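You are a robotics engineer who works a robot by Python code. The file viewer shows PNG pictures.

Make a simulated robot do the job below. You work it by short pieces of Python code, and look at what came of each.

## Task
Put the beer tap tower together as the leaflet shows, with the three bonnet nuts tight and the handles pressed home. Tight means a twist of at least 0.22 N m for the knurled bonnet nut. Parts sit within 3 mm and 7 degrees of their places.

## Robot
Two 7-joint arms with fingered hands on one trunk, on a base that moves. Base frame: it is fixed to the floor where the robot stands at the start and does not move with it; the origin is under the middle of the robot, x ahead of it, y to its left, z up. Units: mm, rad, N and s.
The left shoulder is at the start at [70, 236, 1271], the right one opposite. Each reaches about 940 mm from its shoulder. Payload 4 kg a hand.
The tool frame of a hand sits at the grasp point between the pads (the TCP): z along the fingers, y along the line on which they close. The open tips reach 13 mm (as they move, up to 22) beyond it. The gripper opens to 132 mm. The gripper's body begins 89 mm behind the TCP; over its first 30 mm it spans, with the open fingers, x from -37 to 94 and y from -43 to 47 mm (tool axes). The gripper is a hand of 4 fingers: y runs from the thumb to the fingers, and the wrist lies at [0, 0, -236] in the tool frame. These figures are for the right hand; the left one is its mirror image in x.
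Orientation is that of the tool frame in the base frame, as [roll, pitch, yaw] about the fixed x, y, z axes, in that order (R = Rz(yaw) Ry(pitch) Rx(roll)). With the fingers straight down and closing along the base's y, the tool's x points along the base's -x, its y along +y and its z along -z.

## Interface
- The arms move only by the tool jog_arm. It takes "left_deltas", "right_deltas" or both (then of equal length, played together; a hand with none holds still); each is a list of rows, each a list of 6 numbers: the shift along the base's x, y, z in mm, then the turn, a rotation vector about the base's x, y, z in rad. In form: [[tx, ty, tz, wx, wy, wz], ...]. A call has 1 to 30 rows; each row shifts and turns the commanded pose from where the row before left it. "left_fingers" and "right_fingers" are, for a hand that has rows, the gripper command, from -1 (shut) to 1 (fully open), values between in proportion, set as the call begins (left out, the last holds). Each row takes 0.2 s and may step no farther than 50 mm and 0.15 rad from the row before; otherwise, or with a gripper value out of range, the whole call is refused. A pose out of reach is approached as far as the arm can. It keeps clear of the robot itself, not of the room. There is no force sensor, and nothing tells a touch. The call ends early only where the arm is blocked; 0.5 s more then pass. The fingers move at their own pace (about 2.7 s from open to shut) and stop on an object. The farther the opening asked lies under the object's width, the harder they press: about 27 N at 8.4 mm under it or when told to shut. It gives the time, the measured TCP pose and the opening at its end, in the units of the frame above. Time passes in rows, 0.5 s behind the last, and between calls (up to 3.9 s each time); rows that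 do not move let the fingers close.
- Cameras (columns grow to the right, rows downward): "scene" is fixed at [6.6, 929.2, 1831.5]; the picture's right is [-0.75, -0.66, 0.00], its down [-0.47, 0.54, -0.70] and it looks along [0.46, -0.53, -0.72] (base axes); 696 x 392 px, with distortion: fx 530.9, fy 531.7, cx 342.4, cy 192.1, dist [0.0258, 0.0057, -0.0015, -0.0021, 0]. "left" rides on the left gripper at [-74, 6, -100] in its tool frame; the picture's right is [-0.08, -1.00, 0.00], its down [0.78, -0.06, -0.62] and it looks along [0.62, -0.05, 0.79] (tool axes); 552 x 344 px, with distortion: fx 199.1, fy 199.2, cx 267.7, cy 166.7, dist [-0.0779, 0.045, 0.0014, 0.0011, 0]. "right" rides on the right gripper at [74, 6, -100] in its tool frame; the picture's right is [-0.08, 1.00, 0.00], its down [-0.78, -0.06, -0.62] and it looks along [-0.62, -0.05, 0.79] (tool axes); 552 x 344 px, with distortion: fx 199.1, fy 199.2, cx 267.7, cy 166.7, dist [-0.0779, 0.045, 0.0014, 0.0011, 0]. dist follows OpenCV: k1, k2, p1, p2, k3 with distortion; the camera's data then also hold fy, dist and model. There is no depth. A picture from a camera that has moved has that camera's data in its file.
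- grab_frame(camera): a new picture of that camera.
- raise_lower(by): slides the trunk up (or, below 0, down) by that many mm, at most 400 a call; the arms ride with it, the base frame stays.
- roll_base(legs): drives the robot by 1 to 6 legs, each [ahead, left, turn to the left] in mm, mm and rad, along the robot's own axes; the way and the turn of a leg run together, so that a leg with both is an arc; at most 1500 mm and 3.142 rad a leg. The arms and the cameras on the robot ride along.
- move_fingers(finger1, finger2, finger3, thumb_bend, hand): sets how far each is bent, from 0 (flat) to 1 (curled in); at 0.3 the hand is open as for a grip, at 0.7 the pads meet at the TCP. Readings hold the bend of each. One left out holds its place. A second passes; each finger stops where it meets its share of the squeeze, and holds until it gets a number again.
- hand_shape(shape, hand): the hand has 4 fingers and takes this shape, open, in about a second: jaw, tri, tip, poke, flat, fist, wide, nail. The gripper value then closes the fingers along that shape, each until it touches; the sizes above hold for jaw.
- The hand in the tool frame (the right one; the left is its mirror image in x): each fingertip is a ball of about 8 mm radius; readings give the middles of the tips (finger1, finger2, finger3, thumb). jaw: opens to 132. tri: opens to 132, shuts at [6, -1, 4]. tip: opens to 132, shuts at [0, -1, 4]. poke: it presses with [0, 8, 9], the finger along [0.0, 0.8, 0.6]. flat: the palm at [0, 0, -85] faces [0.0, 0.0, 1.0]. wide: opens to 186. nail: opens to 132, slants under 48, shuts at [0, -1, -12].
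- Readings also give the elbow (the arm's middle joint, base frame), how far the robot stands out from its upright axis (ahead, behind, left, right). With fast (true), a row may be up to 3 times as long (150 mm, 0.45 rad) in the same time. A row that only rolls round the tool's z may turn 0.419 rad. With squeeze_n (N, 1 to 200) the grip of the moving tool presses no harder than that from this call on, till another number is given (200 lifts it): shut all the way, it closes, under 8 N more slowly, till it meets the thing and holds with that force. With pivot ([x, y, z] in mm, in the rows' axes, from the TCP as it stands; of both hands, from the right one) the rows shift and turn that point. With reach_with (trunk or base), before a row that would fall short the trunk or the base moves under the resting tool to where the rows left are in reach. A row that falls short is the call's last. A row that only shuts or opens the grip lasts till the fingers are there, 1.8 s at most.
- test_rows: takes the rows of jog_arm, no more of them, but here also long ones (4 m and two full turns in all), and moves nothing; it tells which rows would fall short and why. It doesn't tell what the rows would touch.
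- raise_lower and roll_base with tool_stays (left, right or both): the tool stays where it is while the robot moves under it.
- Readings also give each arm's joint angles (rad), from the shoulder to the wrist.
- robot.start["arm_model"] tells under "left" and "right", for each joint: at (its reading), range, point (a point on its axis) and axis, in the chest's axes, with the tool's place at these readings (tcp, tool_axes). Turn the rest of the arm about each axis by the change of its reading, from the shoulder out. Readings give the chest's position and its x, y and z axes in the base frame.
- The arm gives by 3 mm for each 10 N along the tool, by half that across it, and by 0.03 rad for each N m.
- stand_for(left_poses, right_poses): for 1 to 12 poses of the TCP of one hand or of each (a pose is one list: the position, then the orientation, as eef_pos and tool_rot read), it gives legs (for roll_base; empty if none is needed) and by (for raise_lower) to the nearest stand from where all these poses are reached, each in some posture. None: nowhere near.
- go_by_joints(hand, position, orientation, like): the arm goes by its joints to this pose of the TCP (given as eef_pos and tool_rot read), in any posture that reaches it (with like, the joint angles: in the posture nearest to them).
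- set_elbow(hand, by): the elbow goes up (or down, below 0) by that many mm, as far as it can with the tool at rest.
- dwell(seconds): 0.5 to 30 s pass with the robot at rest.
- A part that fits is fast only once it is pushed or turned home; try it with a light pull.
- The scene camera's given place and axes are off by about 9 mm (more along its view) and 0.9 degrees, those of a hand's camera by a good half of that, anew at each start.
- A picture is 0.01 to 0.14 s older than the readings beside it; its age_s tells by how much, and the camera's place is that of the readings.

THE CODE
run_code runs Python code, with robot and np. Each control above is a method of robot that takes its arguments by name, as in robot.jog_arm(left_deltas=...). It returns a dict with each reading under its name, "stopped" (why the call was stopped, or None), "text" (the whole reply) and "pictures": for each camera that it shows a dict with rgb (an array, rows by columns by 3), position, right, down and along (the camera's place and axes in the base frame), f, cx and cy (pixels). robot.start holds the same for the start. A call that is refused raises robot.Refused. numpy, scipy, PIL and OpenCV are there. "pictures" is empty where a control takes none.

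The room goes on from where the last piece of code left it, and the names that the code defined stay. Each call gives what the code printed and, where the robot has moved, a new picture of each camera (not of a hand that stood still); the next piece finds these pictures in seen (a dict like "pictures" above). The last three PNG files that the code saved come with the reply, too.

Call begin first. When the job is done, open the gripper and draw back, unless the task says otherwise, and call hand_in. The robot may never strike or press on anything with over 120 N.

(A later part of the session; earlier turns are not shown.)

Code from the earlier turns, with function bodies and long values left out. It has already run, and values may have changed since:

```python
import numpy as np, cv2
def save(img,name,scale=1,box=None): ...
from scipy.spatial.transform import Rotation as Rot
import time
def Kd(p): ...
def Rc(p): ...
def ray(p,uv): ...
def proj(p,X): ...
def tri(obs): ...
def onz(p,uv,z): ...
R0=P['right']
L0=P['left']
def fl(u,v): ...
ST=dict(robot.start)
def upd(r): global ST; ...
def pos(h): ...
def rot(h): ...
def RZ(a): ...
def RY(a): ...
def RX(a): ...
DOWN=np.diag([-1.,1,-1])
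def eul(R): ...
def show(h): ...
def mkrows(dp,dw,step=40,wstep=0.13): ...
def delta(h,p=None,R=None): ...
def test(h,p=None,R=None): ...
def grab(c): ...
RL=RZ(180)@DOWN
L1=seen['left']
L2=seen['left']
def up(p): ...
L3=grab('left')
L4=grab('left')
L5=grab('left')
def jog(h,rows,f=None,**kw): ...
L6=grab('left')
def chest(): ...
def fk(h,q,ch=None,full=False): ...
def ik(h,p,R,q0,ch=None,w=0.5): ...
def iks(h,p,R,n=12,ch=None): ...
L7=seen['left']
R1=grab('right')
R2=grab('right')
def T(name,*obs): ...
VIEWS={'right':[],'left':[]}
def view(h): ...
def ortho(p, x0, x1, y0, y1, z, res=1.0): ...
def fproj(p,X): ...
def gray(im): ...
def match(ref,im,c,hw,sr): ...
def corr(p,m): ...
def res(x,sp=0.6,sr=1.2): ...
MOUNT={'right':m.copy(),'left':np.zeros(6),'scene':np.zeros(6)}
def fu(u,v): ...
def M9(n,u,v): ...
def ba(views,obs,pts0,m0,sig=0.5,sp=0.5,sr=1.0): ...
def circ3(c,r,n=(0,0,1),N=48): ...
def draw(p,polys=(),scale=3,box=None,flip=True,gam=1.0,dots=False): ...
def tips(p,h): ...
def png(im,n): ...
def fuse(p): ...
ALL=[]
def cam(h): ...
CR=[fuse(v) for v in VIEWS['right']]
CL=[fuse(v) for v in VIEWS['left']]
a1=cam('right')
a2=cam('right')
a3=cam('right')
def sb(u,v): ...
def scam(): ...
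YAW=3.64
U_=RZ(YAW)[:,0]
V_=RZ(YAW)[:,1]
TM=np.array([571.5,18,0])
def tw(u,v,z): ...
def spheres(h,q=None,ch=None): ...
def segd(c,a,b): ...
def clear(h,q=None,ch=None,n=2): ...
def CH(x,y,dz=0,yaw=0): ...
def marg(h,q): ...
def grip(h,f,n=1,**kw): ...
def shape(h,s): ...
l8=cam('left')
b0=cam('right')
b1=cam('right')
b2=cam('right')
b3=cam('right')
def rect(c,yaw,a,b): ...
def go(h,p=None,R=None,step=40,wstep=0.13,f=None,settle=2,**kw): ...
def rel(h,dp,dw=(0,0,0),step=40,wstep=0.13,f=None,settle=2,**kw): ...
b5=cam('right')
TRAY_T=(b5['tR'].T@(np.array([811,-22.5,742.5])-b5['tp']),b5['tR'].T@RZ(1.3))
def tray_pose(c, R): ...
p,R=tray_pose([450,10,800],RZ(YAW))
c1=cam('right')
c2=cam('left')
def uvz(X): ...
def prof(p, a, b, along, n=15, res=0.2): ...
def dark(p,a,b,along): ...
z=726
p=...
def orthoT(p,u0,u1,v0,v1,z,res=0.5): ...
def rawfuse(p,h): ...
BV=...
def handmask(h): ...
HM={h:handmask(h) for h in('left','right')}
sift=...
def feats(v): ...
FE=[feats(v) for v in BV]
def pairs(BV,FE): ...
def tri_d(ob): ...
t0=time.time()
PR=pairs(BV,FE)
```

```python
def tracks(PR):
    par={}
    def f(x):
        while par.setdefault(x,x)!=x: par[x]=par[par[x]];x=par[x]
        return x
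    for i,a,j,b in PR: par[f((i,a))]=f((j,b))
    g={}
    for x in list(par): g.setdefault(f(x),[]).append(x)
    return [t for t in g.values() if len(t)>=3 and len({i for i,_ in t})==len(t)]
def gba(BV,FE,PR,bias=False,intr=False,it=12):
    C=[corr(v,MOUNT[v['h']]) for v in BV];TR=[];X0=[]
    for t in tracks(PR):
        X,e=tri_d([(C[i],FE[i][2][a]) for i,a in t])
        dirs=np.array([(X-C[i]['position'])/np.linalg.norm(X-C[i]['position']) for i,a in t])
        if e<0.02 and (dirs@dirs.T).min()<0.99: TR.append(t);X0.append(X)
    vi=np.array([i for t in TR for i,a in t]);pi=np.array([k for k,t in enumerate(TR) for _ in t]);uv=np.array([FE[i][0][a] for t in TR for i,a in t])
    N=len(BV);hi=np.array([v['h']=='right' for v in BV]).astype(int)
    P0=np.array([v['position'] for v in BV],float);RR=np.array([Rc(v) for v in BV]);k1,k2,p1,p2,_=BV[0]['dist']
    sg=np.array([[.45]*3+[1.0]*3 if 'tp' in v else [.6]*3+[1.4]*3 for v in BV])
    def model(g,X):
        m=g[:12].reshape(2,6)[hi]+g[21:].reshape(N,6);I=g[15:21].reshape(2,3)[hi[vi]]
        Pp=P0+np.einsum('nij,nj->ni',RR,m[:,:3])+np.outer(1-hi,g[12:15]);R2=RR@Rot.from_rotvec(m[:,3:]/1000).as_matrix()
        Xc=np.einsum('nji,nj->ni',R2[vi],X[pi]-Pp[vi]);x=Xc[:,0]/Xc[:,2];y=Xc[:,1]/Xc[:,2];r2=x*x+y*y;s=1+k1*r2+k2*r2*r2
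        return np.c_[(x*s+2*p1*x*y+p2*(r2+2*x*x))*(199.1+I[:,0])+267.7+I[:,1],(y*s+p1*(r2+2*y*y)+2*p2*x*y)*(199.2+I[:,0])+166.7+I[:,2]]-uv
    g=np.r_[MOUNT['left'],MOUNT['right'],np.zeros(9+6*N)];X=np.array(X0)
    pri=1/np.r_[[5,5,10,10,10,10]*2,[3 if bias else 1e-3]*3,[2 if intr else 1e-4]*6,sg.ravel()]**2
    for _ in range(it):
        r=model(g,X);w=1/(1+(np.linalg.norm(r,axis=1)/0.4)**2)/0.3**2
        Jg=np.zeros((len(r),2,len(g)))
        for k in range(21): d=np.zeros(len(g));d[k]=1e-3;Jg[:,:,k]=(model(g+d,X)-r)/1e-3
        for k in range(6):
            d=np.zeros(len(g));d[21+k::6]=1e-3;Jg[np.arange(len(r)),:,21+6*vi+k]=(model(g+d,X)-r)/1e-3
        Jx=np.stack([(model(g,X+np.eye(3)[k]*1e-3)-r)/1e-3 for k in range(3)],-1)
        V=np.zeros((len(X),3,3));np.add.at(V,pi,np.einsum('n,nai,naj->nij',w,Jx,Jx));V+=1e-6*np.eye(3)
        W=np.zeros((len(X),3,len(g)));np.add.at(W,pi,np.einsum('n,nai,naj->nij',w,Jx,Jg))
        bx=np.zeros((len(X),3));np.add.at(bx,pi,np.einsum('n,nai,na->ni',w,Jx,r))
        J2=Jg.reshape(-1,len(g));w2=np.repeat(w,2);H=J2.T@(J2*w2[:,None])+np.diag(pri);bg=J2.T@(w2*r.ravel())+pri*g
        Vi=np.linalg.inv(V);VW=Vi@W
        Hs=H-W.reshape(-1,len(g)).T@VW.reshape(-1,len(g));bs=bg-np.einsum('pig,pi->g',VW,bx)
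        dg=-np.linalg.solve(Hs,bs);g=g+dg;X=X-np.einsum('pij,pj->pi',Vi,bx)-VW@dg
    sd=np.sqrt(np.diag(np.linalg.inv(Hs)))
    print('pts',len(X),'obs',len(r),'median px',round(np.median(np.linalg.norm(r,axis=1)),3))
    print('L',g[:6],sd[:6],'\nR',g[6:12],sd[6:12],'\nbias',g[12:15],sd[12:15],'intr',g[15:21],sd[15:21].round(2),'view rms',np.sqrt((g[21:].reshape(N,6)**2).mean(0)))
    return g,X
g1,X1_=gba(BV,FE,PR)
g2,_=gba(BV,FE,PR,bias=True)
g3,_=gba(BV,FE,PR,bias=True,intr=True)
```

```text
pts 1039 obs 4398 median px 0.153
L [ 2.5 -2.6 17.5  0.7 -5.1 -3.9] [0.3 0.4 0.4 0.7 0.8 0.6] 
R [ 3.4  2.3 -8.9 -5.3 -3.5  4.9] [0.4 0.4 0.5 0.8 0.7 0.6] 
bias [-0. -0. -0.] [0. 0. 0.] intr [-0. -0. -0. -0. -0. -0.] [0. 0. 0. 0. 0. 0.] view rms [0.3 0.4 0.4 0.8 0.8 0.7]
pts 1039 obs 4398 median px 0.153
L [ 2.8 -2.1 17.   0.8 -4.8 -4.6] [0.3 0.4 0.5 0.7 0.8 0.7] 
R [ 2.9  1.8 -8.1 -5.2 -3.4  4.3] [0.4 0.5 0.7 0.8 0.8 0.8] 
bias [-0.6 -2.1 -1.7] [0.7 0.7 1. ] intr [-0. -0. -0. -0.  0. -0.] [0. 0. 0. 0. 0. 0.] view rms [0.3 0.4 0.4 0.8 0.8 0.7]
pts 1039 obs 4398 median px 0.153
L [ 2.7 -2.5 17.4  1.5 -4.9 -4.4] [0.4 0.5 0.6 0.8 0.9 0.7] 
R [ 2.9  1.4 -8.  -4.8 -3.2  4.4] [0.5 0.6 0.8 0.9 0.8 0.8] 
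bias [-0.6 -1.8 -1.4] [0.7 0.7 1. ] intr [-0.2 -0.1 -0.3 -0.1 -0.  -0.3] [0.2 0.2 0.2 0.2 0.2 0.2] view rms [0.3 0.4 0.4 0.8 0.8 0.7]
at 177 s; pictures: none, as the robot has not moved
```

```python
MOUNT['left']=g1[:6].copy();MOUNT['right']=g1[6:12].copy()
BC=[corr(v,MOUNT[v['h']]+g1[21:].reshape(-1,6)[n]) for n,v in enumerate(BV)]
CL=BC[:9];l0,l1,l2,l3,l4,l5,l6,l7,l8,c2=BC[9:19];CR=BC[19:29];r0,r1,r2,a1,a2,a3,b0=BC[29:]
b3=fuse(b3['raw']);b5=fuse(b5['raw']);c1=fuse(c1['raw'])
tR=T('tap R',(r0,(957,455)),(r1,(588,665)),(a1,(845,479)),(a3,(1031,674)))
tM=T('tap M',(r0,(800,468)),(r1,(333,698)),(a2,(850,529)),(a3,(690,722)))
tL=T('tap L',(r0,(636,487)),(a1,(256,541)),(a3,(323,768)))
T('slot R',(r0,(933,348)),(r2,(573,760)),(a1,(818,299)),(a2,(1066,318)),(a3,(974,433)))
T('slot M',(r0,(788,360)),(r2,(220,808)),(a2,(822,333)),(a3,(683,461)))
T('mat far R',(r1,(779,657)),(r2,(809,804)),(a1,(899,576)),(a2,(1021,586)),(b3,(487,890)),(CR[3],(1050,517)))
mr=T('mat near R',(r1,(798,915)),(a1,(956,831)),(a2,(1115,845)),(a3,(1064,965)),(CR[3],(732,600)))
ml=T('mat near L',(r1,(296,1003)),(a1,(439,908)),(a2,(603,929)),(c2,(886,558)))
print(np.degrees(np.arctan2(mr[0]-ml[0],ml[1]-mr[1])))
m=(X1_[:,1]<-210)&(X1_[:,1]>-310)&(X1_[:,0]>470)&(X1_[:,0]<750)&(X1_[:,2]<760);print('grate z',np.median(X1_[m,2]),m.sum())
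z=726
for nm,p in(('c2',c2),('a1',a1),('a2',a2),('CR3',CR[3]),('CR8',CR[8]),('CL3',CL[3])):
    print(nm,'left rib',*dark(p,tw(0,145,z),tw(0,180,z),U_*15),' right rib',*dark(p,tw(0,-180,z),tw(0,-145,z),U_*15),'far L',*dark(p,tw(15,110,z),tw(50,110,z),V_*25),' far R',*dark(p,tw(15,-120,z),tw(50,-120,z),V_*25))
```

```text
tap R [ 579.3 -101.8 1037.9] [[-0.0, 0.6], [-0.3, -0.6], [0.3, -0.5], [0.2, 0.3]]
tap M [ 570.6   17.9 1040.9] [[0.0, -0.0], [0.3, 0.1], [0.2, -0.2], [-0.4, 0.2]]
tap L [ 563.7  138.  1039.9] [[0.2, 0.3], [-0.3, -0.1], [-0.3, -0.5]]
slot R [ 672.8  -96.3 1068.3] [[-0.1, 0.2], [-0.1, -0.3], [-0.1, -0.6], [0.4, 0.7], [-0.2, -0.3]]
slot M [ 666.3   23.  1068.9] [[0.1, 0.5], [-0.9, -0.4], [0.1, -0.1], [0.2, -0.4]]
mat far R [ 736.4 -166.9  722.4] [[0.3, 0.2], [-0.2, 0.2], [0.1, -0.1], [0.2, -0.1], [1.2, -1.1], [0.0, -0.0]]
mat near R [ 493.8 -180.4  723.5] [[0.0, 0.1], [0.1, -0.1], [0.0, 0.1], [-0.0, 0.2], [0.2, -0.1]]
mat near L [471.3 206.2 723.8] [[0.1, -0.5], [0.2, -0.1], [-0.0, 0.1], [0.5, 0.1]]
3.3280284008445205
grate z 727.907907789525 48
c2 left rib [  0.  161.2] [ -0.  166.2]  right rib [  -0.  -171.2] [  -0.  -161.2] far L [ 33. 110.] [ 36.6 110. ]  far R [  31.6 -120. ] [  36.6 -120. ]
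a1 left rib [  0.  160.6] [  0. 165.]  right rib [  -0.  -162.6] [  -0.  -159.2] far L [ 32.8 110. ] [ 37. 110.]  far R [  32. -120.] [  35.8 -120. ]
a2 left rib [  0.  160.4] [  0.  164.4]  right rib [   0.  -163.8] [  -0. -160.] far L [ 32.8 110. ] [ 36.4 110. ]  far R [  31.8 -120. ] [  35.4 -120. ]
CR3 left rib [  0.  160.8] [ -0.  169.8]  right rib [  -0.  -165.6] [  -0.  -161.4] far L [ 32.6 110. ] [ 37.6 110. ]  far R [  32. -120.] [  35.8 -120. ]
CR8 left rib [  0.  163.2] [  0.  172.6]  right rib [  -0.  -165.8] [  -0.  -161.6] far L [ 33.8 110. ] [ 38. 110.]  far R [  32.6 -120. ] [  36.6 -120. ]
CL3 left rib [ -0.  159.4] [  0. 165.]  right rib [   0.  -173.4] [   0.  -162.8] far L [ 32.2 110. ] [ 36. 110.]  far R [  30.4 -120. ] [  35.4 -120. ]
at 177 s; pictures: none, as the robot has not moved
```

```python
YAW=3.3;U_=RZ(YAW)[:,0];V_=RZ(YAW)[:,1];TM=np.array([571.0,18.0,0])
def mkobst():
    O=[('bar',tw(95,-150,1018),tw(95,150,1018),36),('barR',tw(95,-172,1018),tw(95,-150,1018),36),('barL',tw(95,150,1018),tw(95,172,1018),36),('col',tw(95,0,724),tw(95,0,1016),34)]
    for n,v in(('L',120),('M',0),('R',-120)):
        O+=[('tap'+n,tw(0,v,985),tw(0,v,1030),17),('spout'+n,tw(-3,v,975),tw(-14,v,942),7),('shank'+n,tw(0,v,1005),tw(95,v,1005),10),('slot'+n,tw(95,v-10,1058),tw(95,v+10,1058),12)]
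    return O
OBST=mkobst()
def tray_now(p): return p['tp']+p['tR']@TRAY_T[0],p['tR']@TRAY_T[1]
def rect3(c,R,a,b):
    k=np.array([[1,1],[1,-1],[-1,-1],[-1,1],[1,1]])*[a/2,b/2]
    P_=np.array([np.array(c)+R@[x,y,0] for x,y in k])
    return np.vstack([np.linspace(P_[i],P_[i+1],20) for i in range(4)])
p,R=tray_pose(tw(-72,0,765),RZ(YAW))
go('right',p,R,step=12);show('right');print(clear('right'))
go('left',[500,300,860],RZ(-87)@RY(10)@RL);print(clear('left'))
c1=cam('right');c2=cam('left');sc=scam()
c,R=tray_now(c1);print(uvz(c),np.degrees(eul(R)))
pl=[rect3(c,R,107,319),(rect3(c-R[:,2]*19,R,107,319),(255,0,0)),(rect(tw(-22,.4,730),YAW,110,322),(0,255,255))]
png(draw(c2,pl,6,(200,10,400,190)),'a.png');png(draw(c1,pl,3,(120,60,450,344)),'b.png')
```

```text
right pos [500.1  14.7 760.5] rot [180.    6.2 -86.7] gap 105.2 q [1.461, 0.305, -2.056, 1.555, -0.948, -0.059, -0.393] elb [405.9, -248.8, 1212.9] t 178.9
[(19, 'flange', 'spoutM'), (19, 'wrist', 'tapM')]
[(91, 'palm', 'tapL'), (94, 'flange', 'tapL')]
[-72.1   0.4 763.3] [0.  0.1 3.5]
at 181 s; pictures: scene, right, left, a.png, b.png
```

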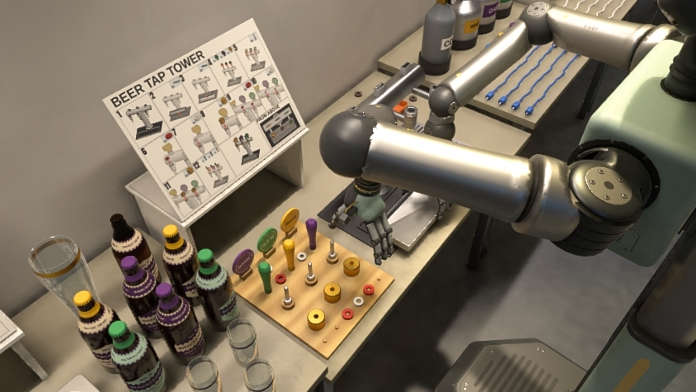

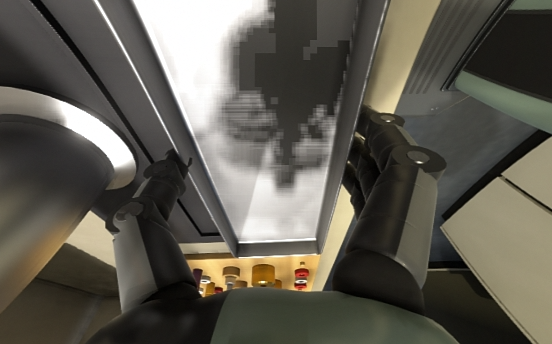

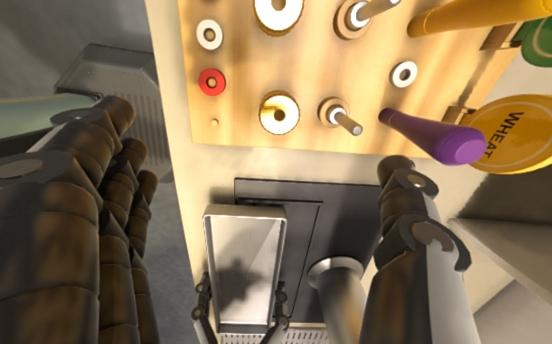

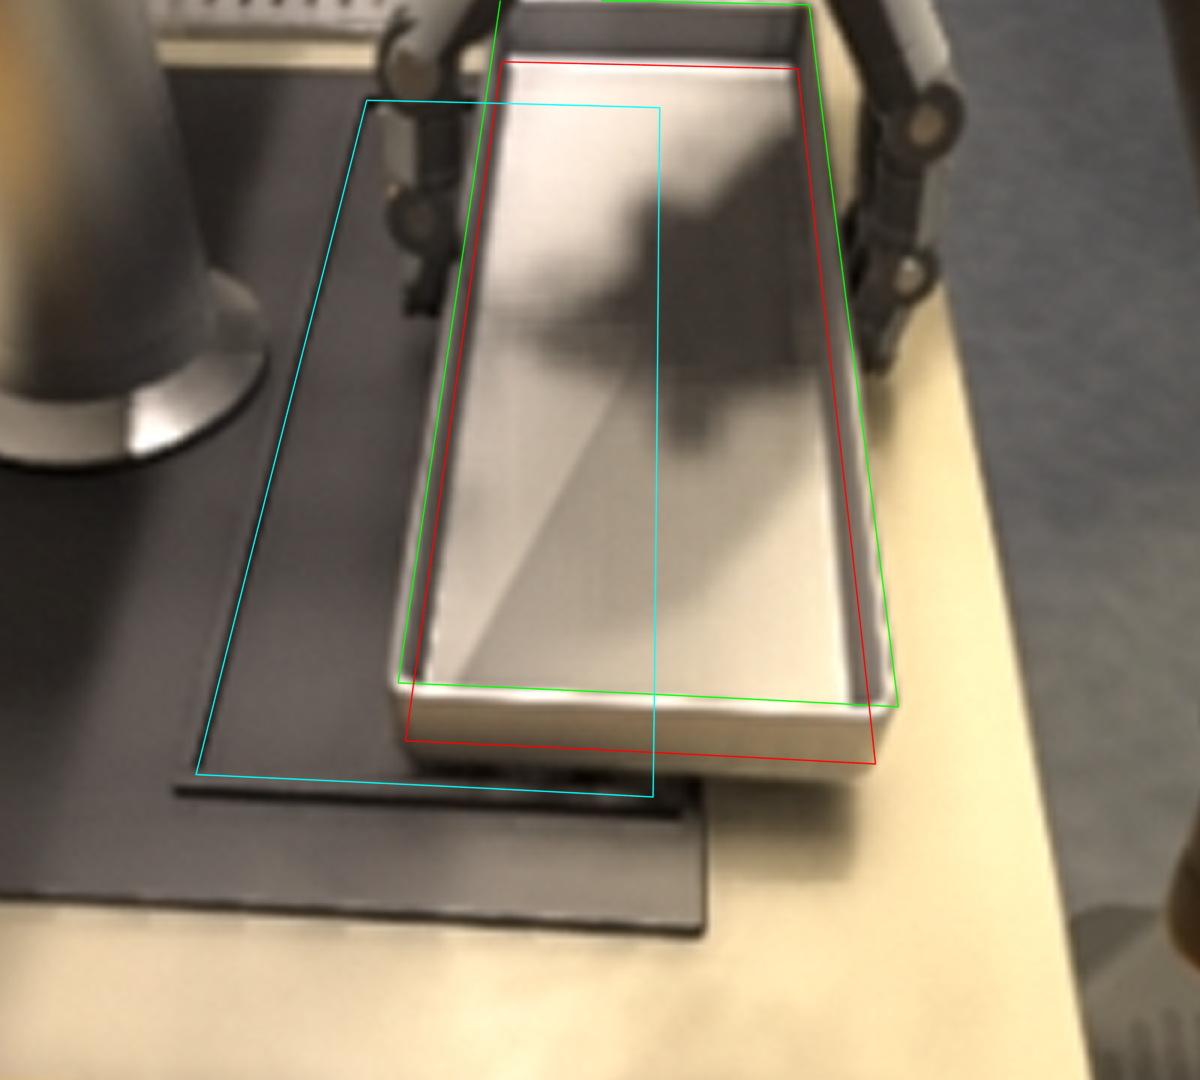

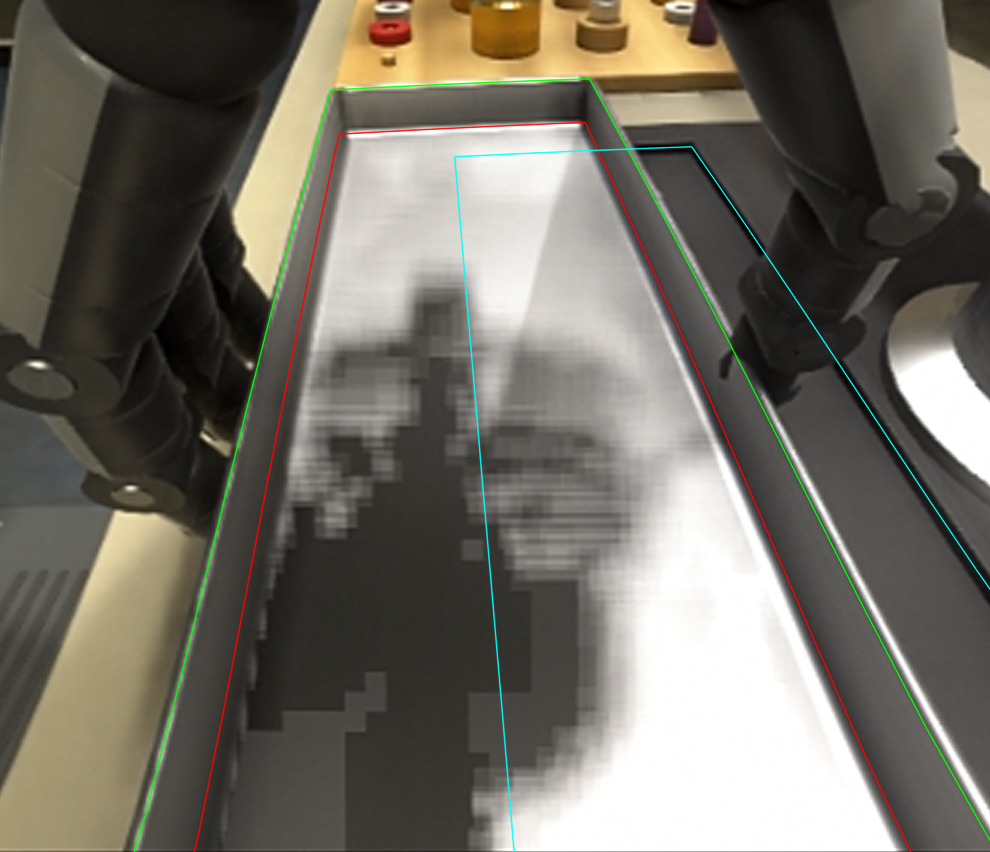

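```python
b1=fuse(b1['raw']);b2=fuse(b2['raw'])
def edge(p,a,b,along):
    t,f=prof(p,a,b,along);return t,f
import io
try:
    import matplotlib; print('mpl ok')
except Exception as e: print(e)
ims=[]
for z in(744,746):
    ims.append(np.hstack([np.vstack([np.hstack([ortho(p,810,950,110,160,z,.25),ortho(p,810,950,-205,-155,z,.25)])]) for p in(b1,b2,b3,r2)]))
png(np.vstack(ims),'a.png')
```

```text
No module named 'matplotlib'
at 181 s; pictures: a.png
```

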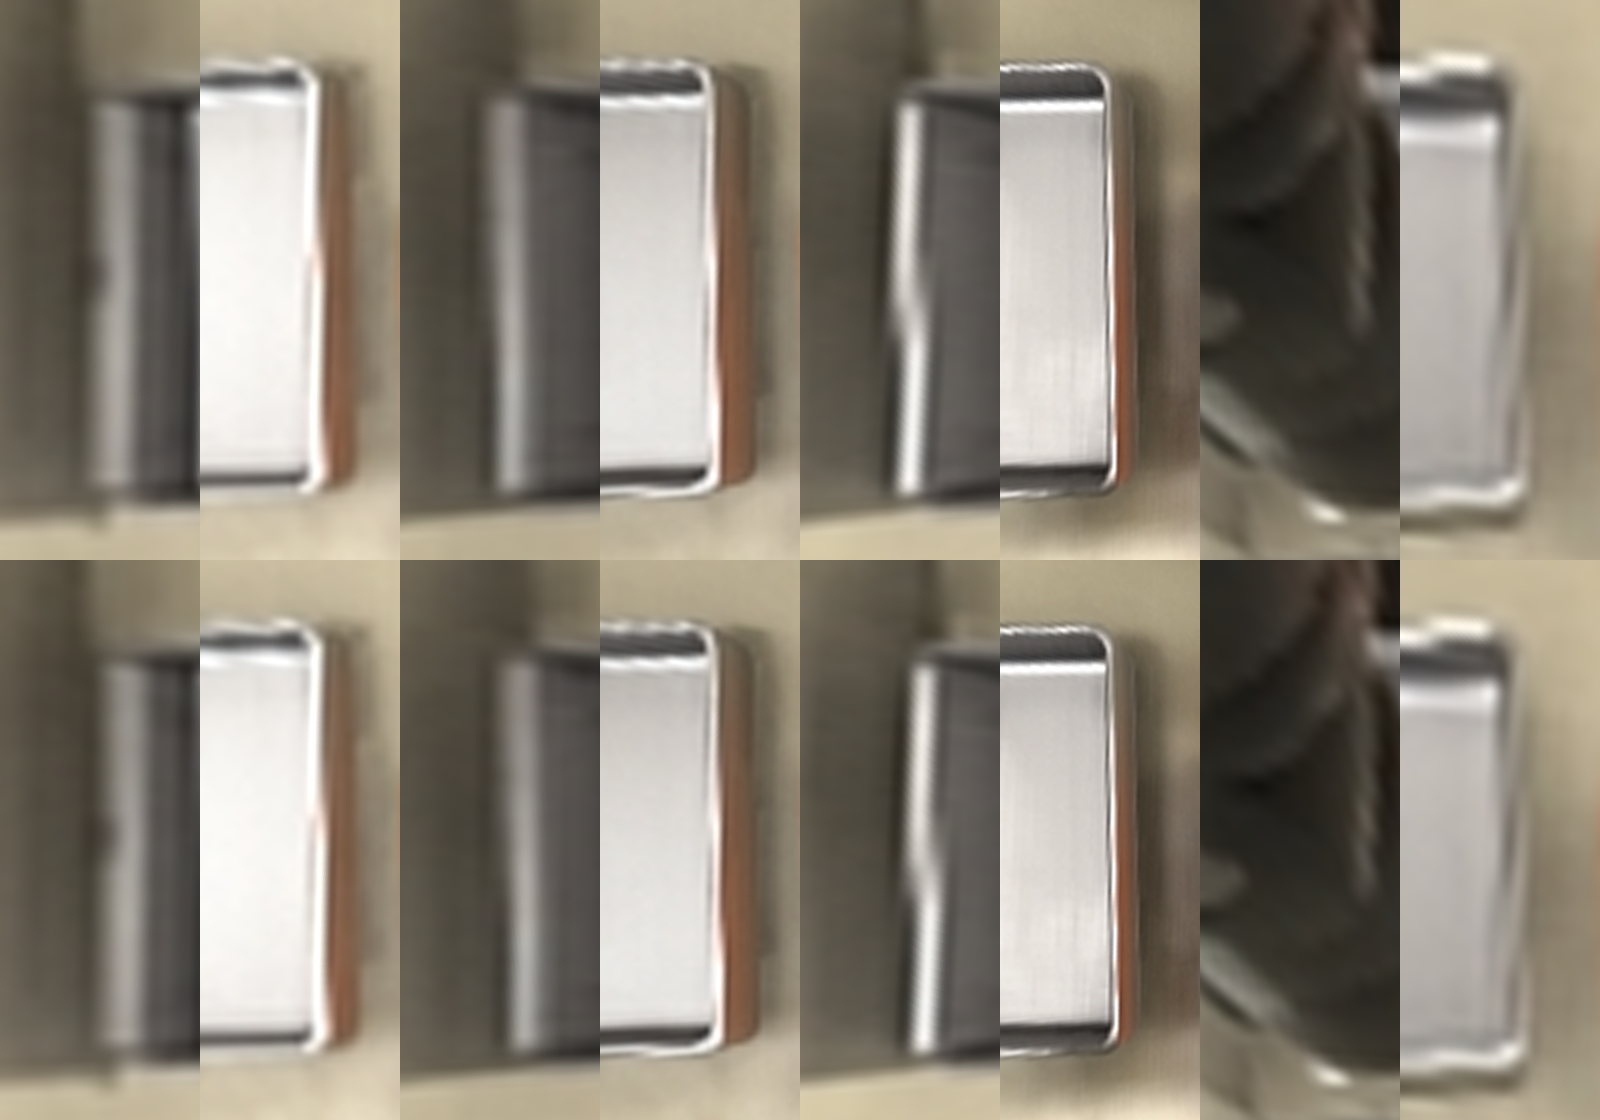

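```python
def bx(u,v,scale,box,flip=True):
    x=box[0]+(u+.5)/scale-.5;y=box[1]+(v+.5)/scale-.5
    return (551-x,343-y) if flip else (x,y)
for nm,a,b in(('far L',(394,687),(590,78)),('near L',(892,712),(331,89))):
    X,e=tri([(c2,bx(*a,6,(200,10))),(c1,bx(*b,3,(120,60)))]);print(nm,uvz(X),e)
for z in(765,767):
    print(z,uvz(onz(c2,bx(640,699,6,(200,10)),z)),uvz(onz(c1,bx(460,83,3,(120,60)),z)),uvz(onz(c2,bx(650,0,6,(200,10)),z)))
bb=[fuse(p['raw']) for p in ALL if np.linalg.norm(p['tp']-[851,-120,881])<4][0]
png(np.hstack([ortho(bb,740,880,110,160,746,.25),ortho(bb,740,880,-205,-155,746,.25)]),'a.png')
print(b5['tp'])
```

```text
far L [-18.4 161.1 762.9] [array([-0., -0.]), array([-0.,  0.])]
near L [-125.3  160.8  762.9] [array([-0.4,  0.1]), array([-0.4, -0.1])]
765 [-71.  163.1 765. ] [-73.1 155.6 765. ] [ -70.3 -155.3  765. ]
767 [-70.8 164.9 767. ] [-73.3 150.4 767. ] [ -70.1 -150.2  767. ]
[811.9 -23.5 739.6]
at 181 s; pictures: a.png
```

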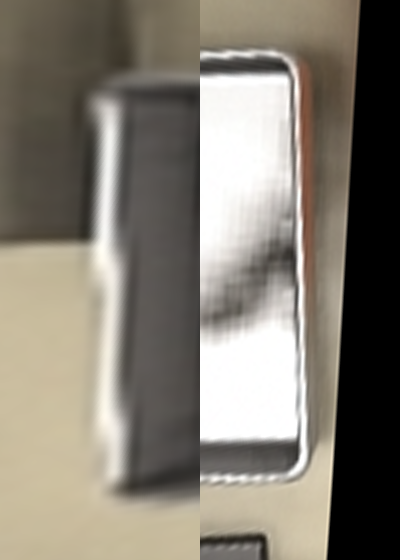

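```python
rel('right',U_*7+V_*-2.5+[0,0,-8],np.radians(0.8)*U_,step=4);show('right');print(clear('right'))
rel('right',[0,0,-5],step=2);show('right')
c2a=cam('left')
grip('right',0.8,4);show('right')
c2=cam('left');c1=cam('right')
pl=[(rect(tw(-22,.4,730),YAW,110,322),(0,255,255))]
png(np.hstack([draw(c2a,pl,4,(200,0,400,190)),draw(c2,pl,4,(200,0,400,190))]),'a.png')
```

```text
right pos [508.8  11.5 752. ] rot [-180.     7.   -86.9] gap 105.2 q [1.445, 0.305, -2.059, 1.517, -0.927, -0.047, -0.426] elb [405.5, -247.2, 1212.1] t 181.9
[(15, 'wrist', 'tapM'), (16, 'flange', 'spoutM')]
right pos [507.2  12.4 750.4] rot [179.9   6.9 -86.9] gap 104.9 q [1.442, 0.302, -2.059, 1.504, -0.927, -0.038, -0.431] elb [406.6, -248.2, 1210.1] t 183.0
right pos [506.5  12.2 746.9] rot [-179.9    6.9  -86.8] gap 119.0 q [1.435, 0.302, -2.063, 1.506, -0.92, -0.051, -0.431] elb [402.9, -246.9, 1204.4] t 185.4
at 185 s; pictures: scene, right, a.png
```

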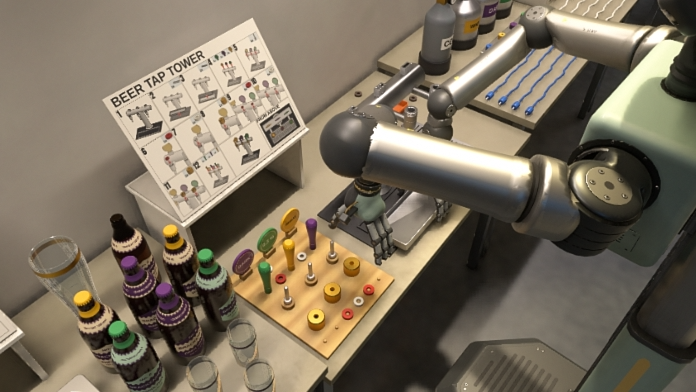

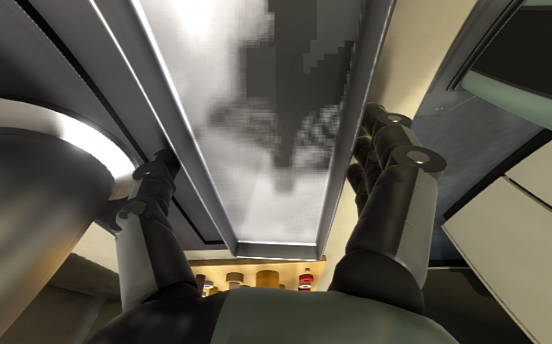

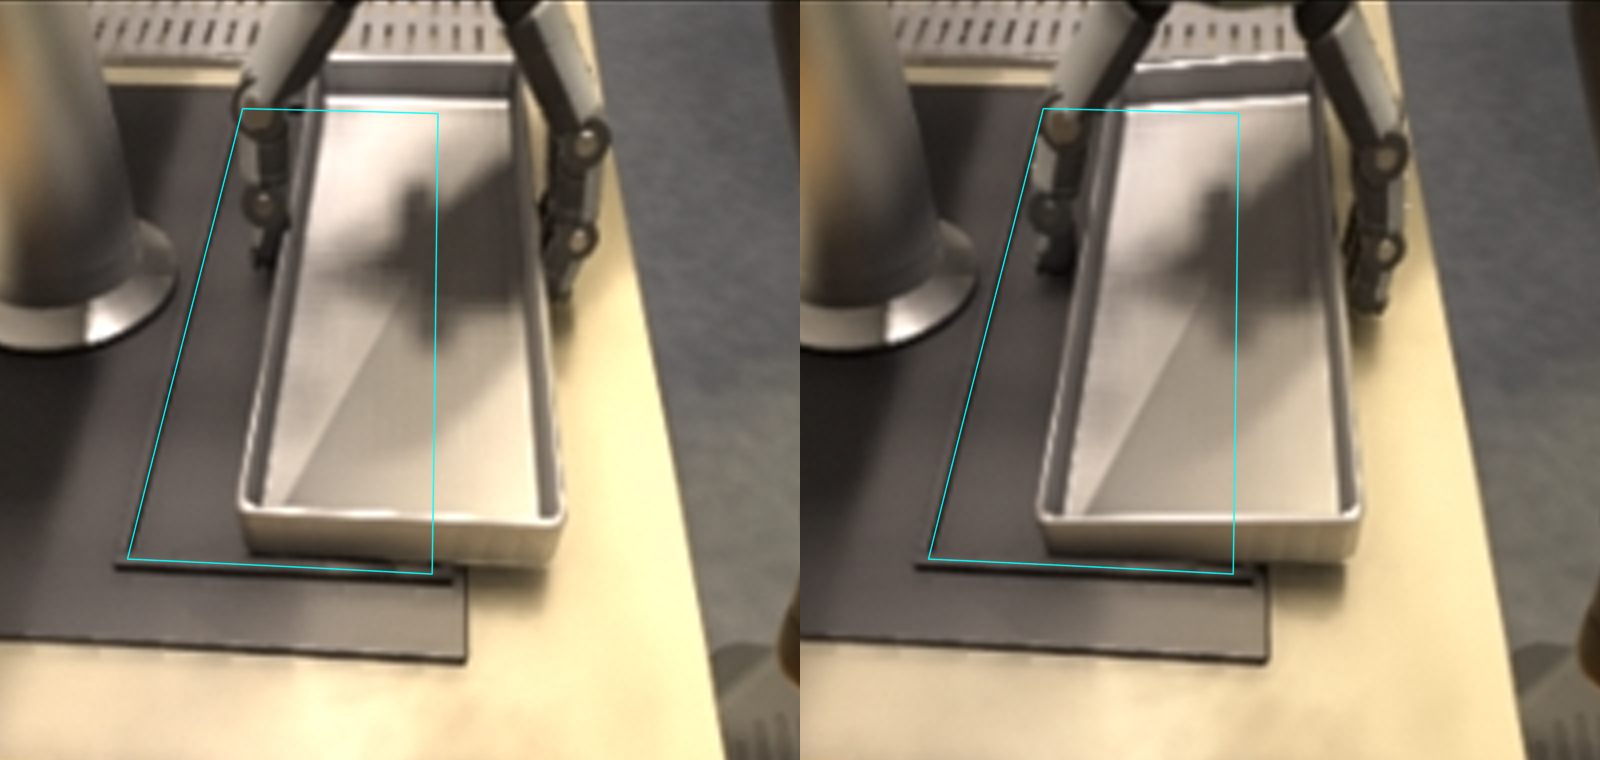

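```python
def tcp_for(P_,R,t): return np.array(P_)-R@np.array(t,float)
rel('right',[0,0,30],step=10)
RP=RZ(YAW)@RY(-25)@RZ(90)@DOWN
tip=np.array(ST['right_fingertips'][1]);print(tip)
go('right',tcp_for(tw(-140,0,775),RP,tip),RP,step=15,wstep=.08);print(clear('right'))
go('right',tcp_for(tw(-135,0,742),RP,tip),RP,step=15)
go('right',tcp_for(tw(-100,0,742),RP,tip),RP,step=4);print(clear('right'),uvz(pos('right')+rot('right')@tip))
c2a=cam('left')
go('right',tcp_for(tw(-83,0,742),RP,tip),RP,step=3);print(clear('right'),uvz(pos('right')+rot('right')@tip))
rel('right',-U_*15,step=5)
c2=cam('left')
pl=[(rect(tw(-22,.4,730),YAW,110,322),(0,255,255))]
png(np.hstack([draw(c2a,[],4,(200,0,400,190)),draw(c2,[rect(tw(-22,.4,749),YAW,107,316)],4,(200,0,400,190))]),'a.png')
```

```text
[ 1.  66.6  4.7]
[(64, 'palm', 'spoutM'), (85, 'palm', 'tapM')]
[(42, 'palm', 'spoutM'), (54, 'flange', 'spoutM')] [-99.3  -1.5 744.5]
[(30, 'palm', 'spoutM'), (41, 'flange', 'spoutM')] [-82.8  -1.  741.3]
at 195 s; pictures: scene, right, a.png
```

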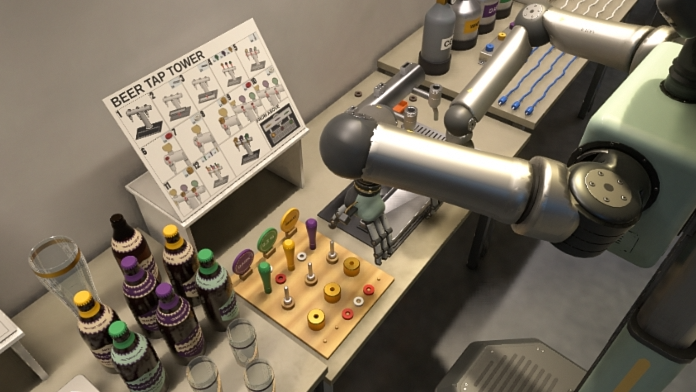

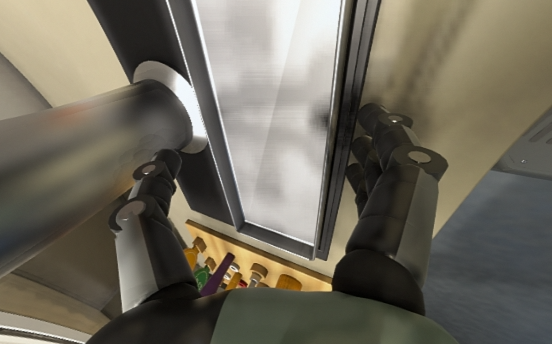

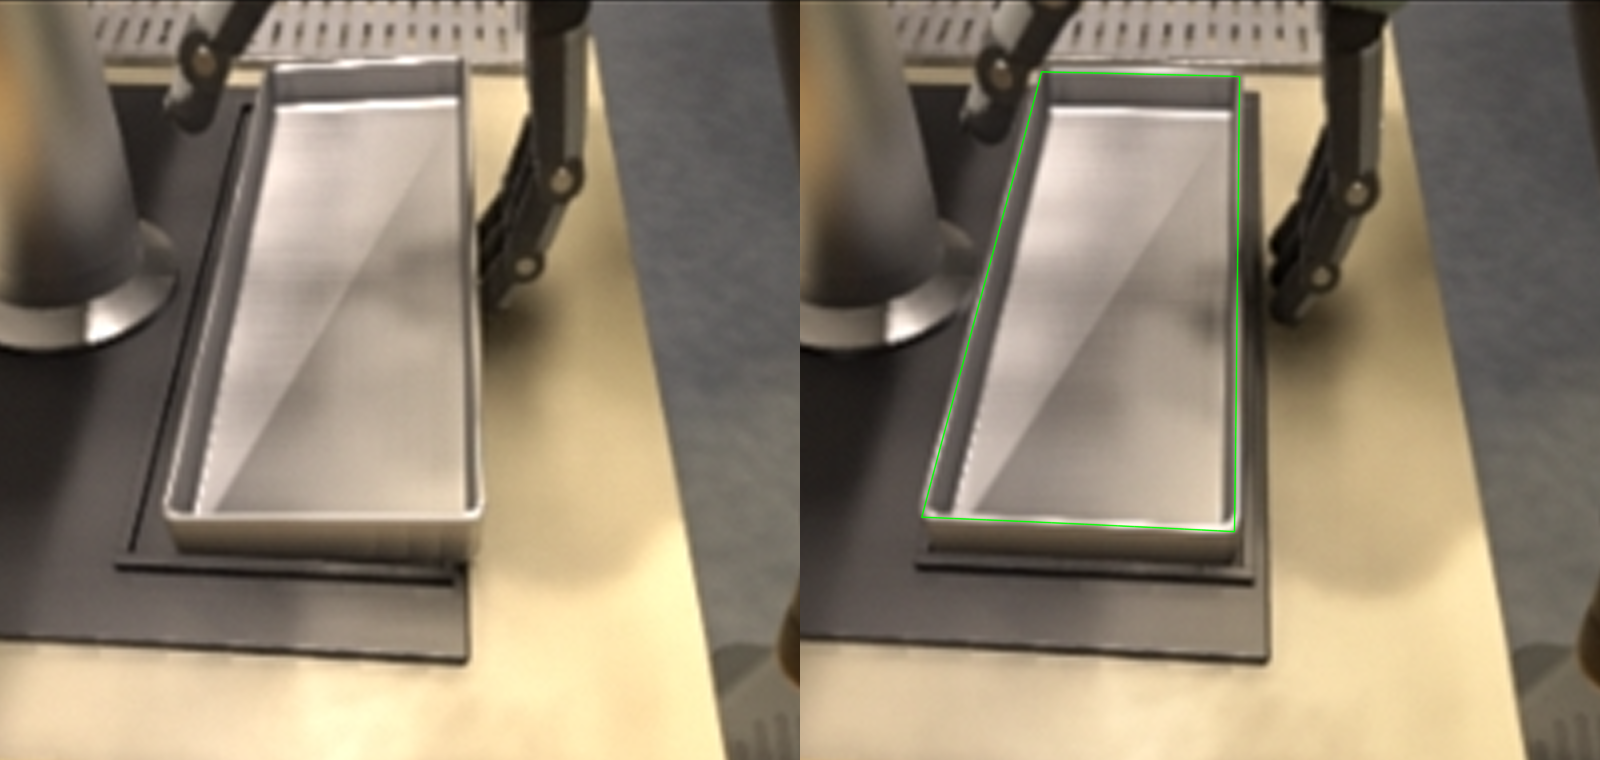

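```python
rel('right',-U_*25+[0,0,50],step=20)
go('right',[450,-150,830],RZ(YAW)@RY(-10)@DOWN,f=1);print(clear('right'))
go('right',tw(-75,-175,815),RZ(YAW)@DOWN);print(clear('right'));d1=cam('right')
go('right',[470,-262,780],RZ(YAW)@RY(-20)@DOWN);d2=cam('right')
go('left',[450,300,880],RZ(YAW)@RL)
go('left',tw(-75,175,825),RZ(YAW)@RL);print(clear('left'));d3=cam('left')
png(np.hstack([orthoT(d3,-90,45,120,200,731,0.16),orthoT(d1,-90,45,-200,-120,731,0.16)]),'a.png')
png(draw(d2,scale=3,box=(100,50,450,344)),'b.png')
```

```text
[(89, 'palm', 'spoutR'), (99, 'palm', 'tapR')]
[(31, 'palm', 'spoutR'), (36, 'palm', 'tapR')]
[(30, 'palm', 'spoutL'), (32, 'palm', 'tapL')]
at 207 s; pictures: scene, right, left, a.png, b.png
```

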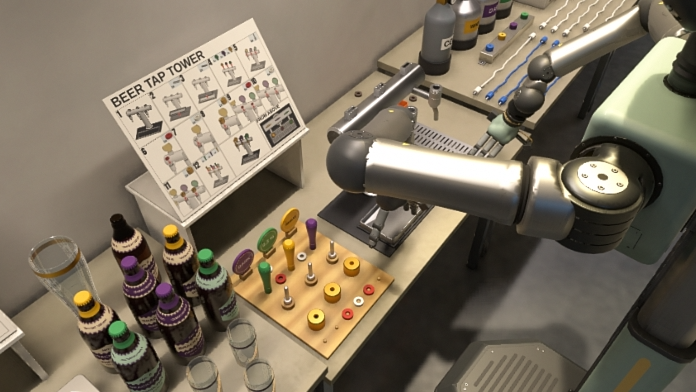

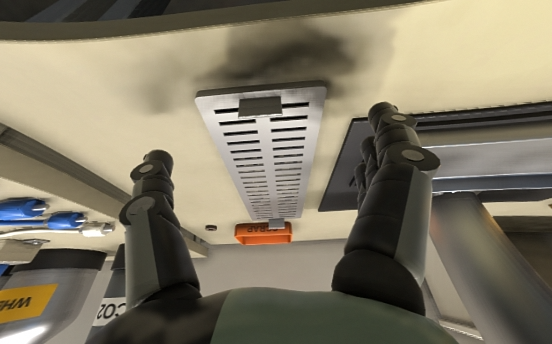

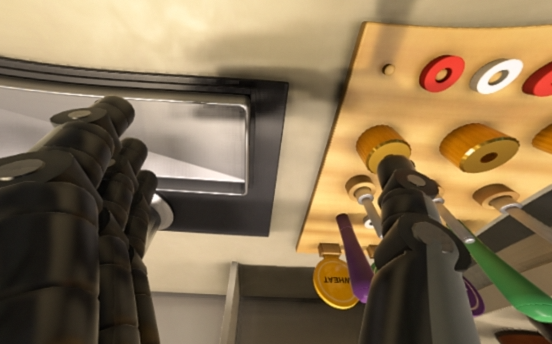

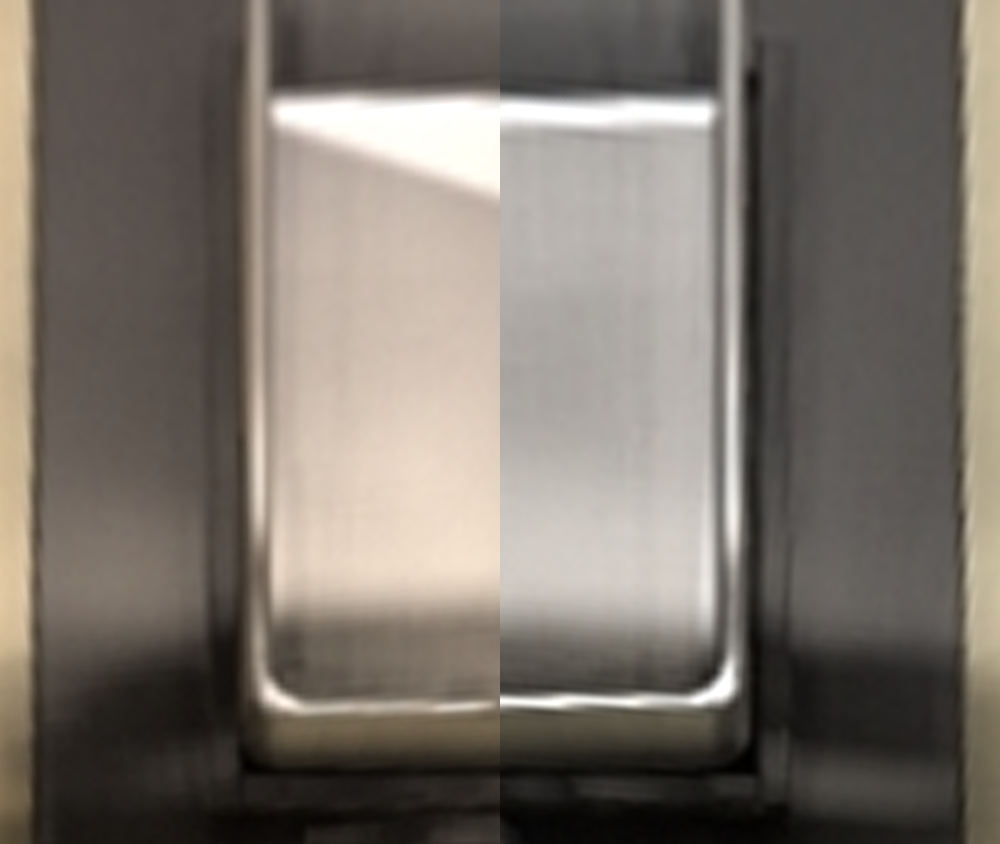

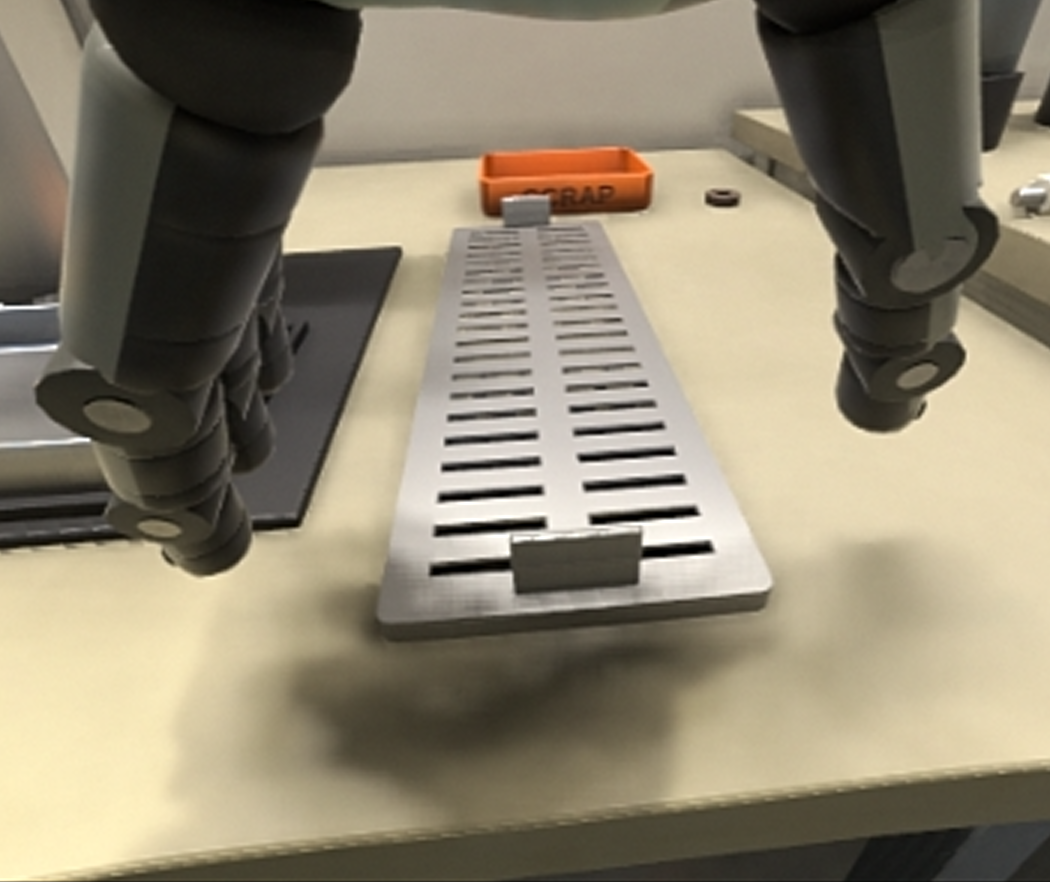

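```python
go('left',[450,300,900],RZ(YAW)@RL)
B=(100,50)
for nm,uv in(('L top',(400,621)),('L bot',(402,641)),('R top',(750,591)),('R bot',(748,611))):
    print(nm,onz(d2,bx(*uv,3,B),728))
o,v=ray(d2,bx(402,641,3,B));Pt=onz(d2,bx(400,621,3,B),728);print('bottom z',o+v*((Pt-o)@U_)/(v@U_))
o,v=ray(d2,bx(575,531,3,B));Pt=onz(d2,bx(577,587,3,B),728);print('tab',Pt,o+v*((Pt-o)@U_)/(v@U_))
go('right',[540,-262,860],RZ(YAW)@DOWN);d4=cam('right');print(clear('right'))
go('right',[612,-256,820],RZ(YAW)@DOWN);d5=cam('right');print(clear('right'))
GC=np.array([609,-254.5,728])
pl=[rect(GC,3.2,310,99)]
png(np.hstack([draw(p,pl,3,(170,60,400,344)) for p in(d4,d5)]),'a.png')
png(np.hstack([orthoT(p,-130,210,-335,-215,728,0.3) for p in(d4,d5,CR[3],d2)]),'b.png')
```

```text
L top [ 453.7 -221.3  728. ]
L bot [ 448.1 -222.8  728. ]
R top [ 458.5 -309.   728. ]
R bot [ 452.6 -306.7  728. ]
bottom z [ 453.7 -220.4  719.9]
tab [ 462.2 -265.2  728. ] [ 462.2 -264.8  748.5]
[(100, 'palm', 'barR'), (105, 'palm', 'tapR')]
[(54, 'flange', 'barR'), (54, 'wrist', 'barR')]
at 211 s; pictures: scene, right, left, a.png, b.png
```

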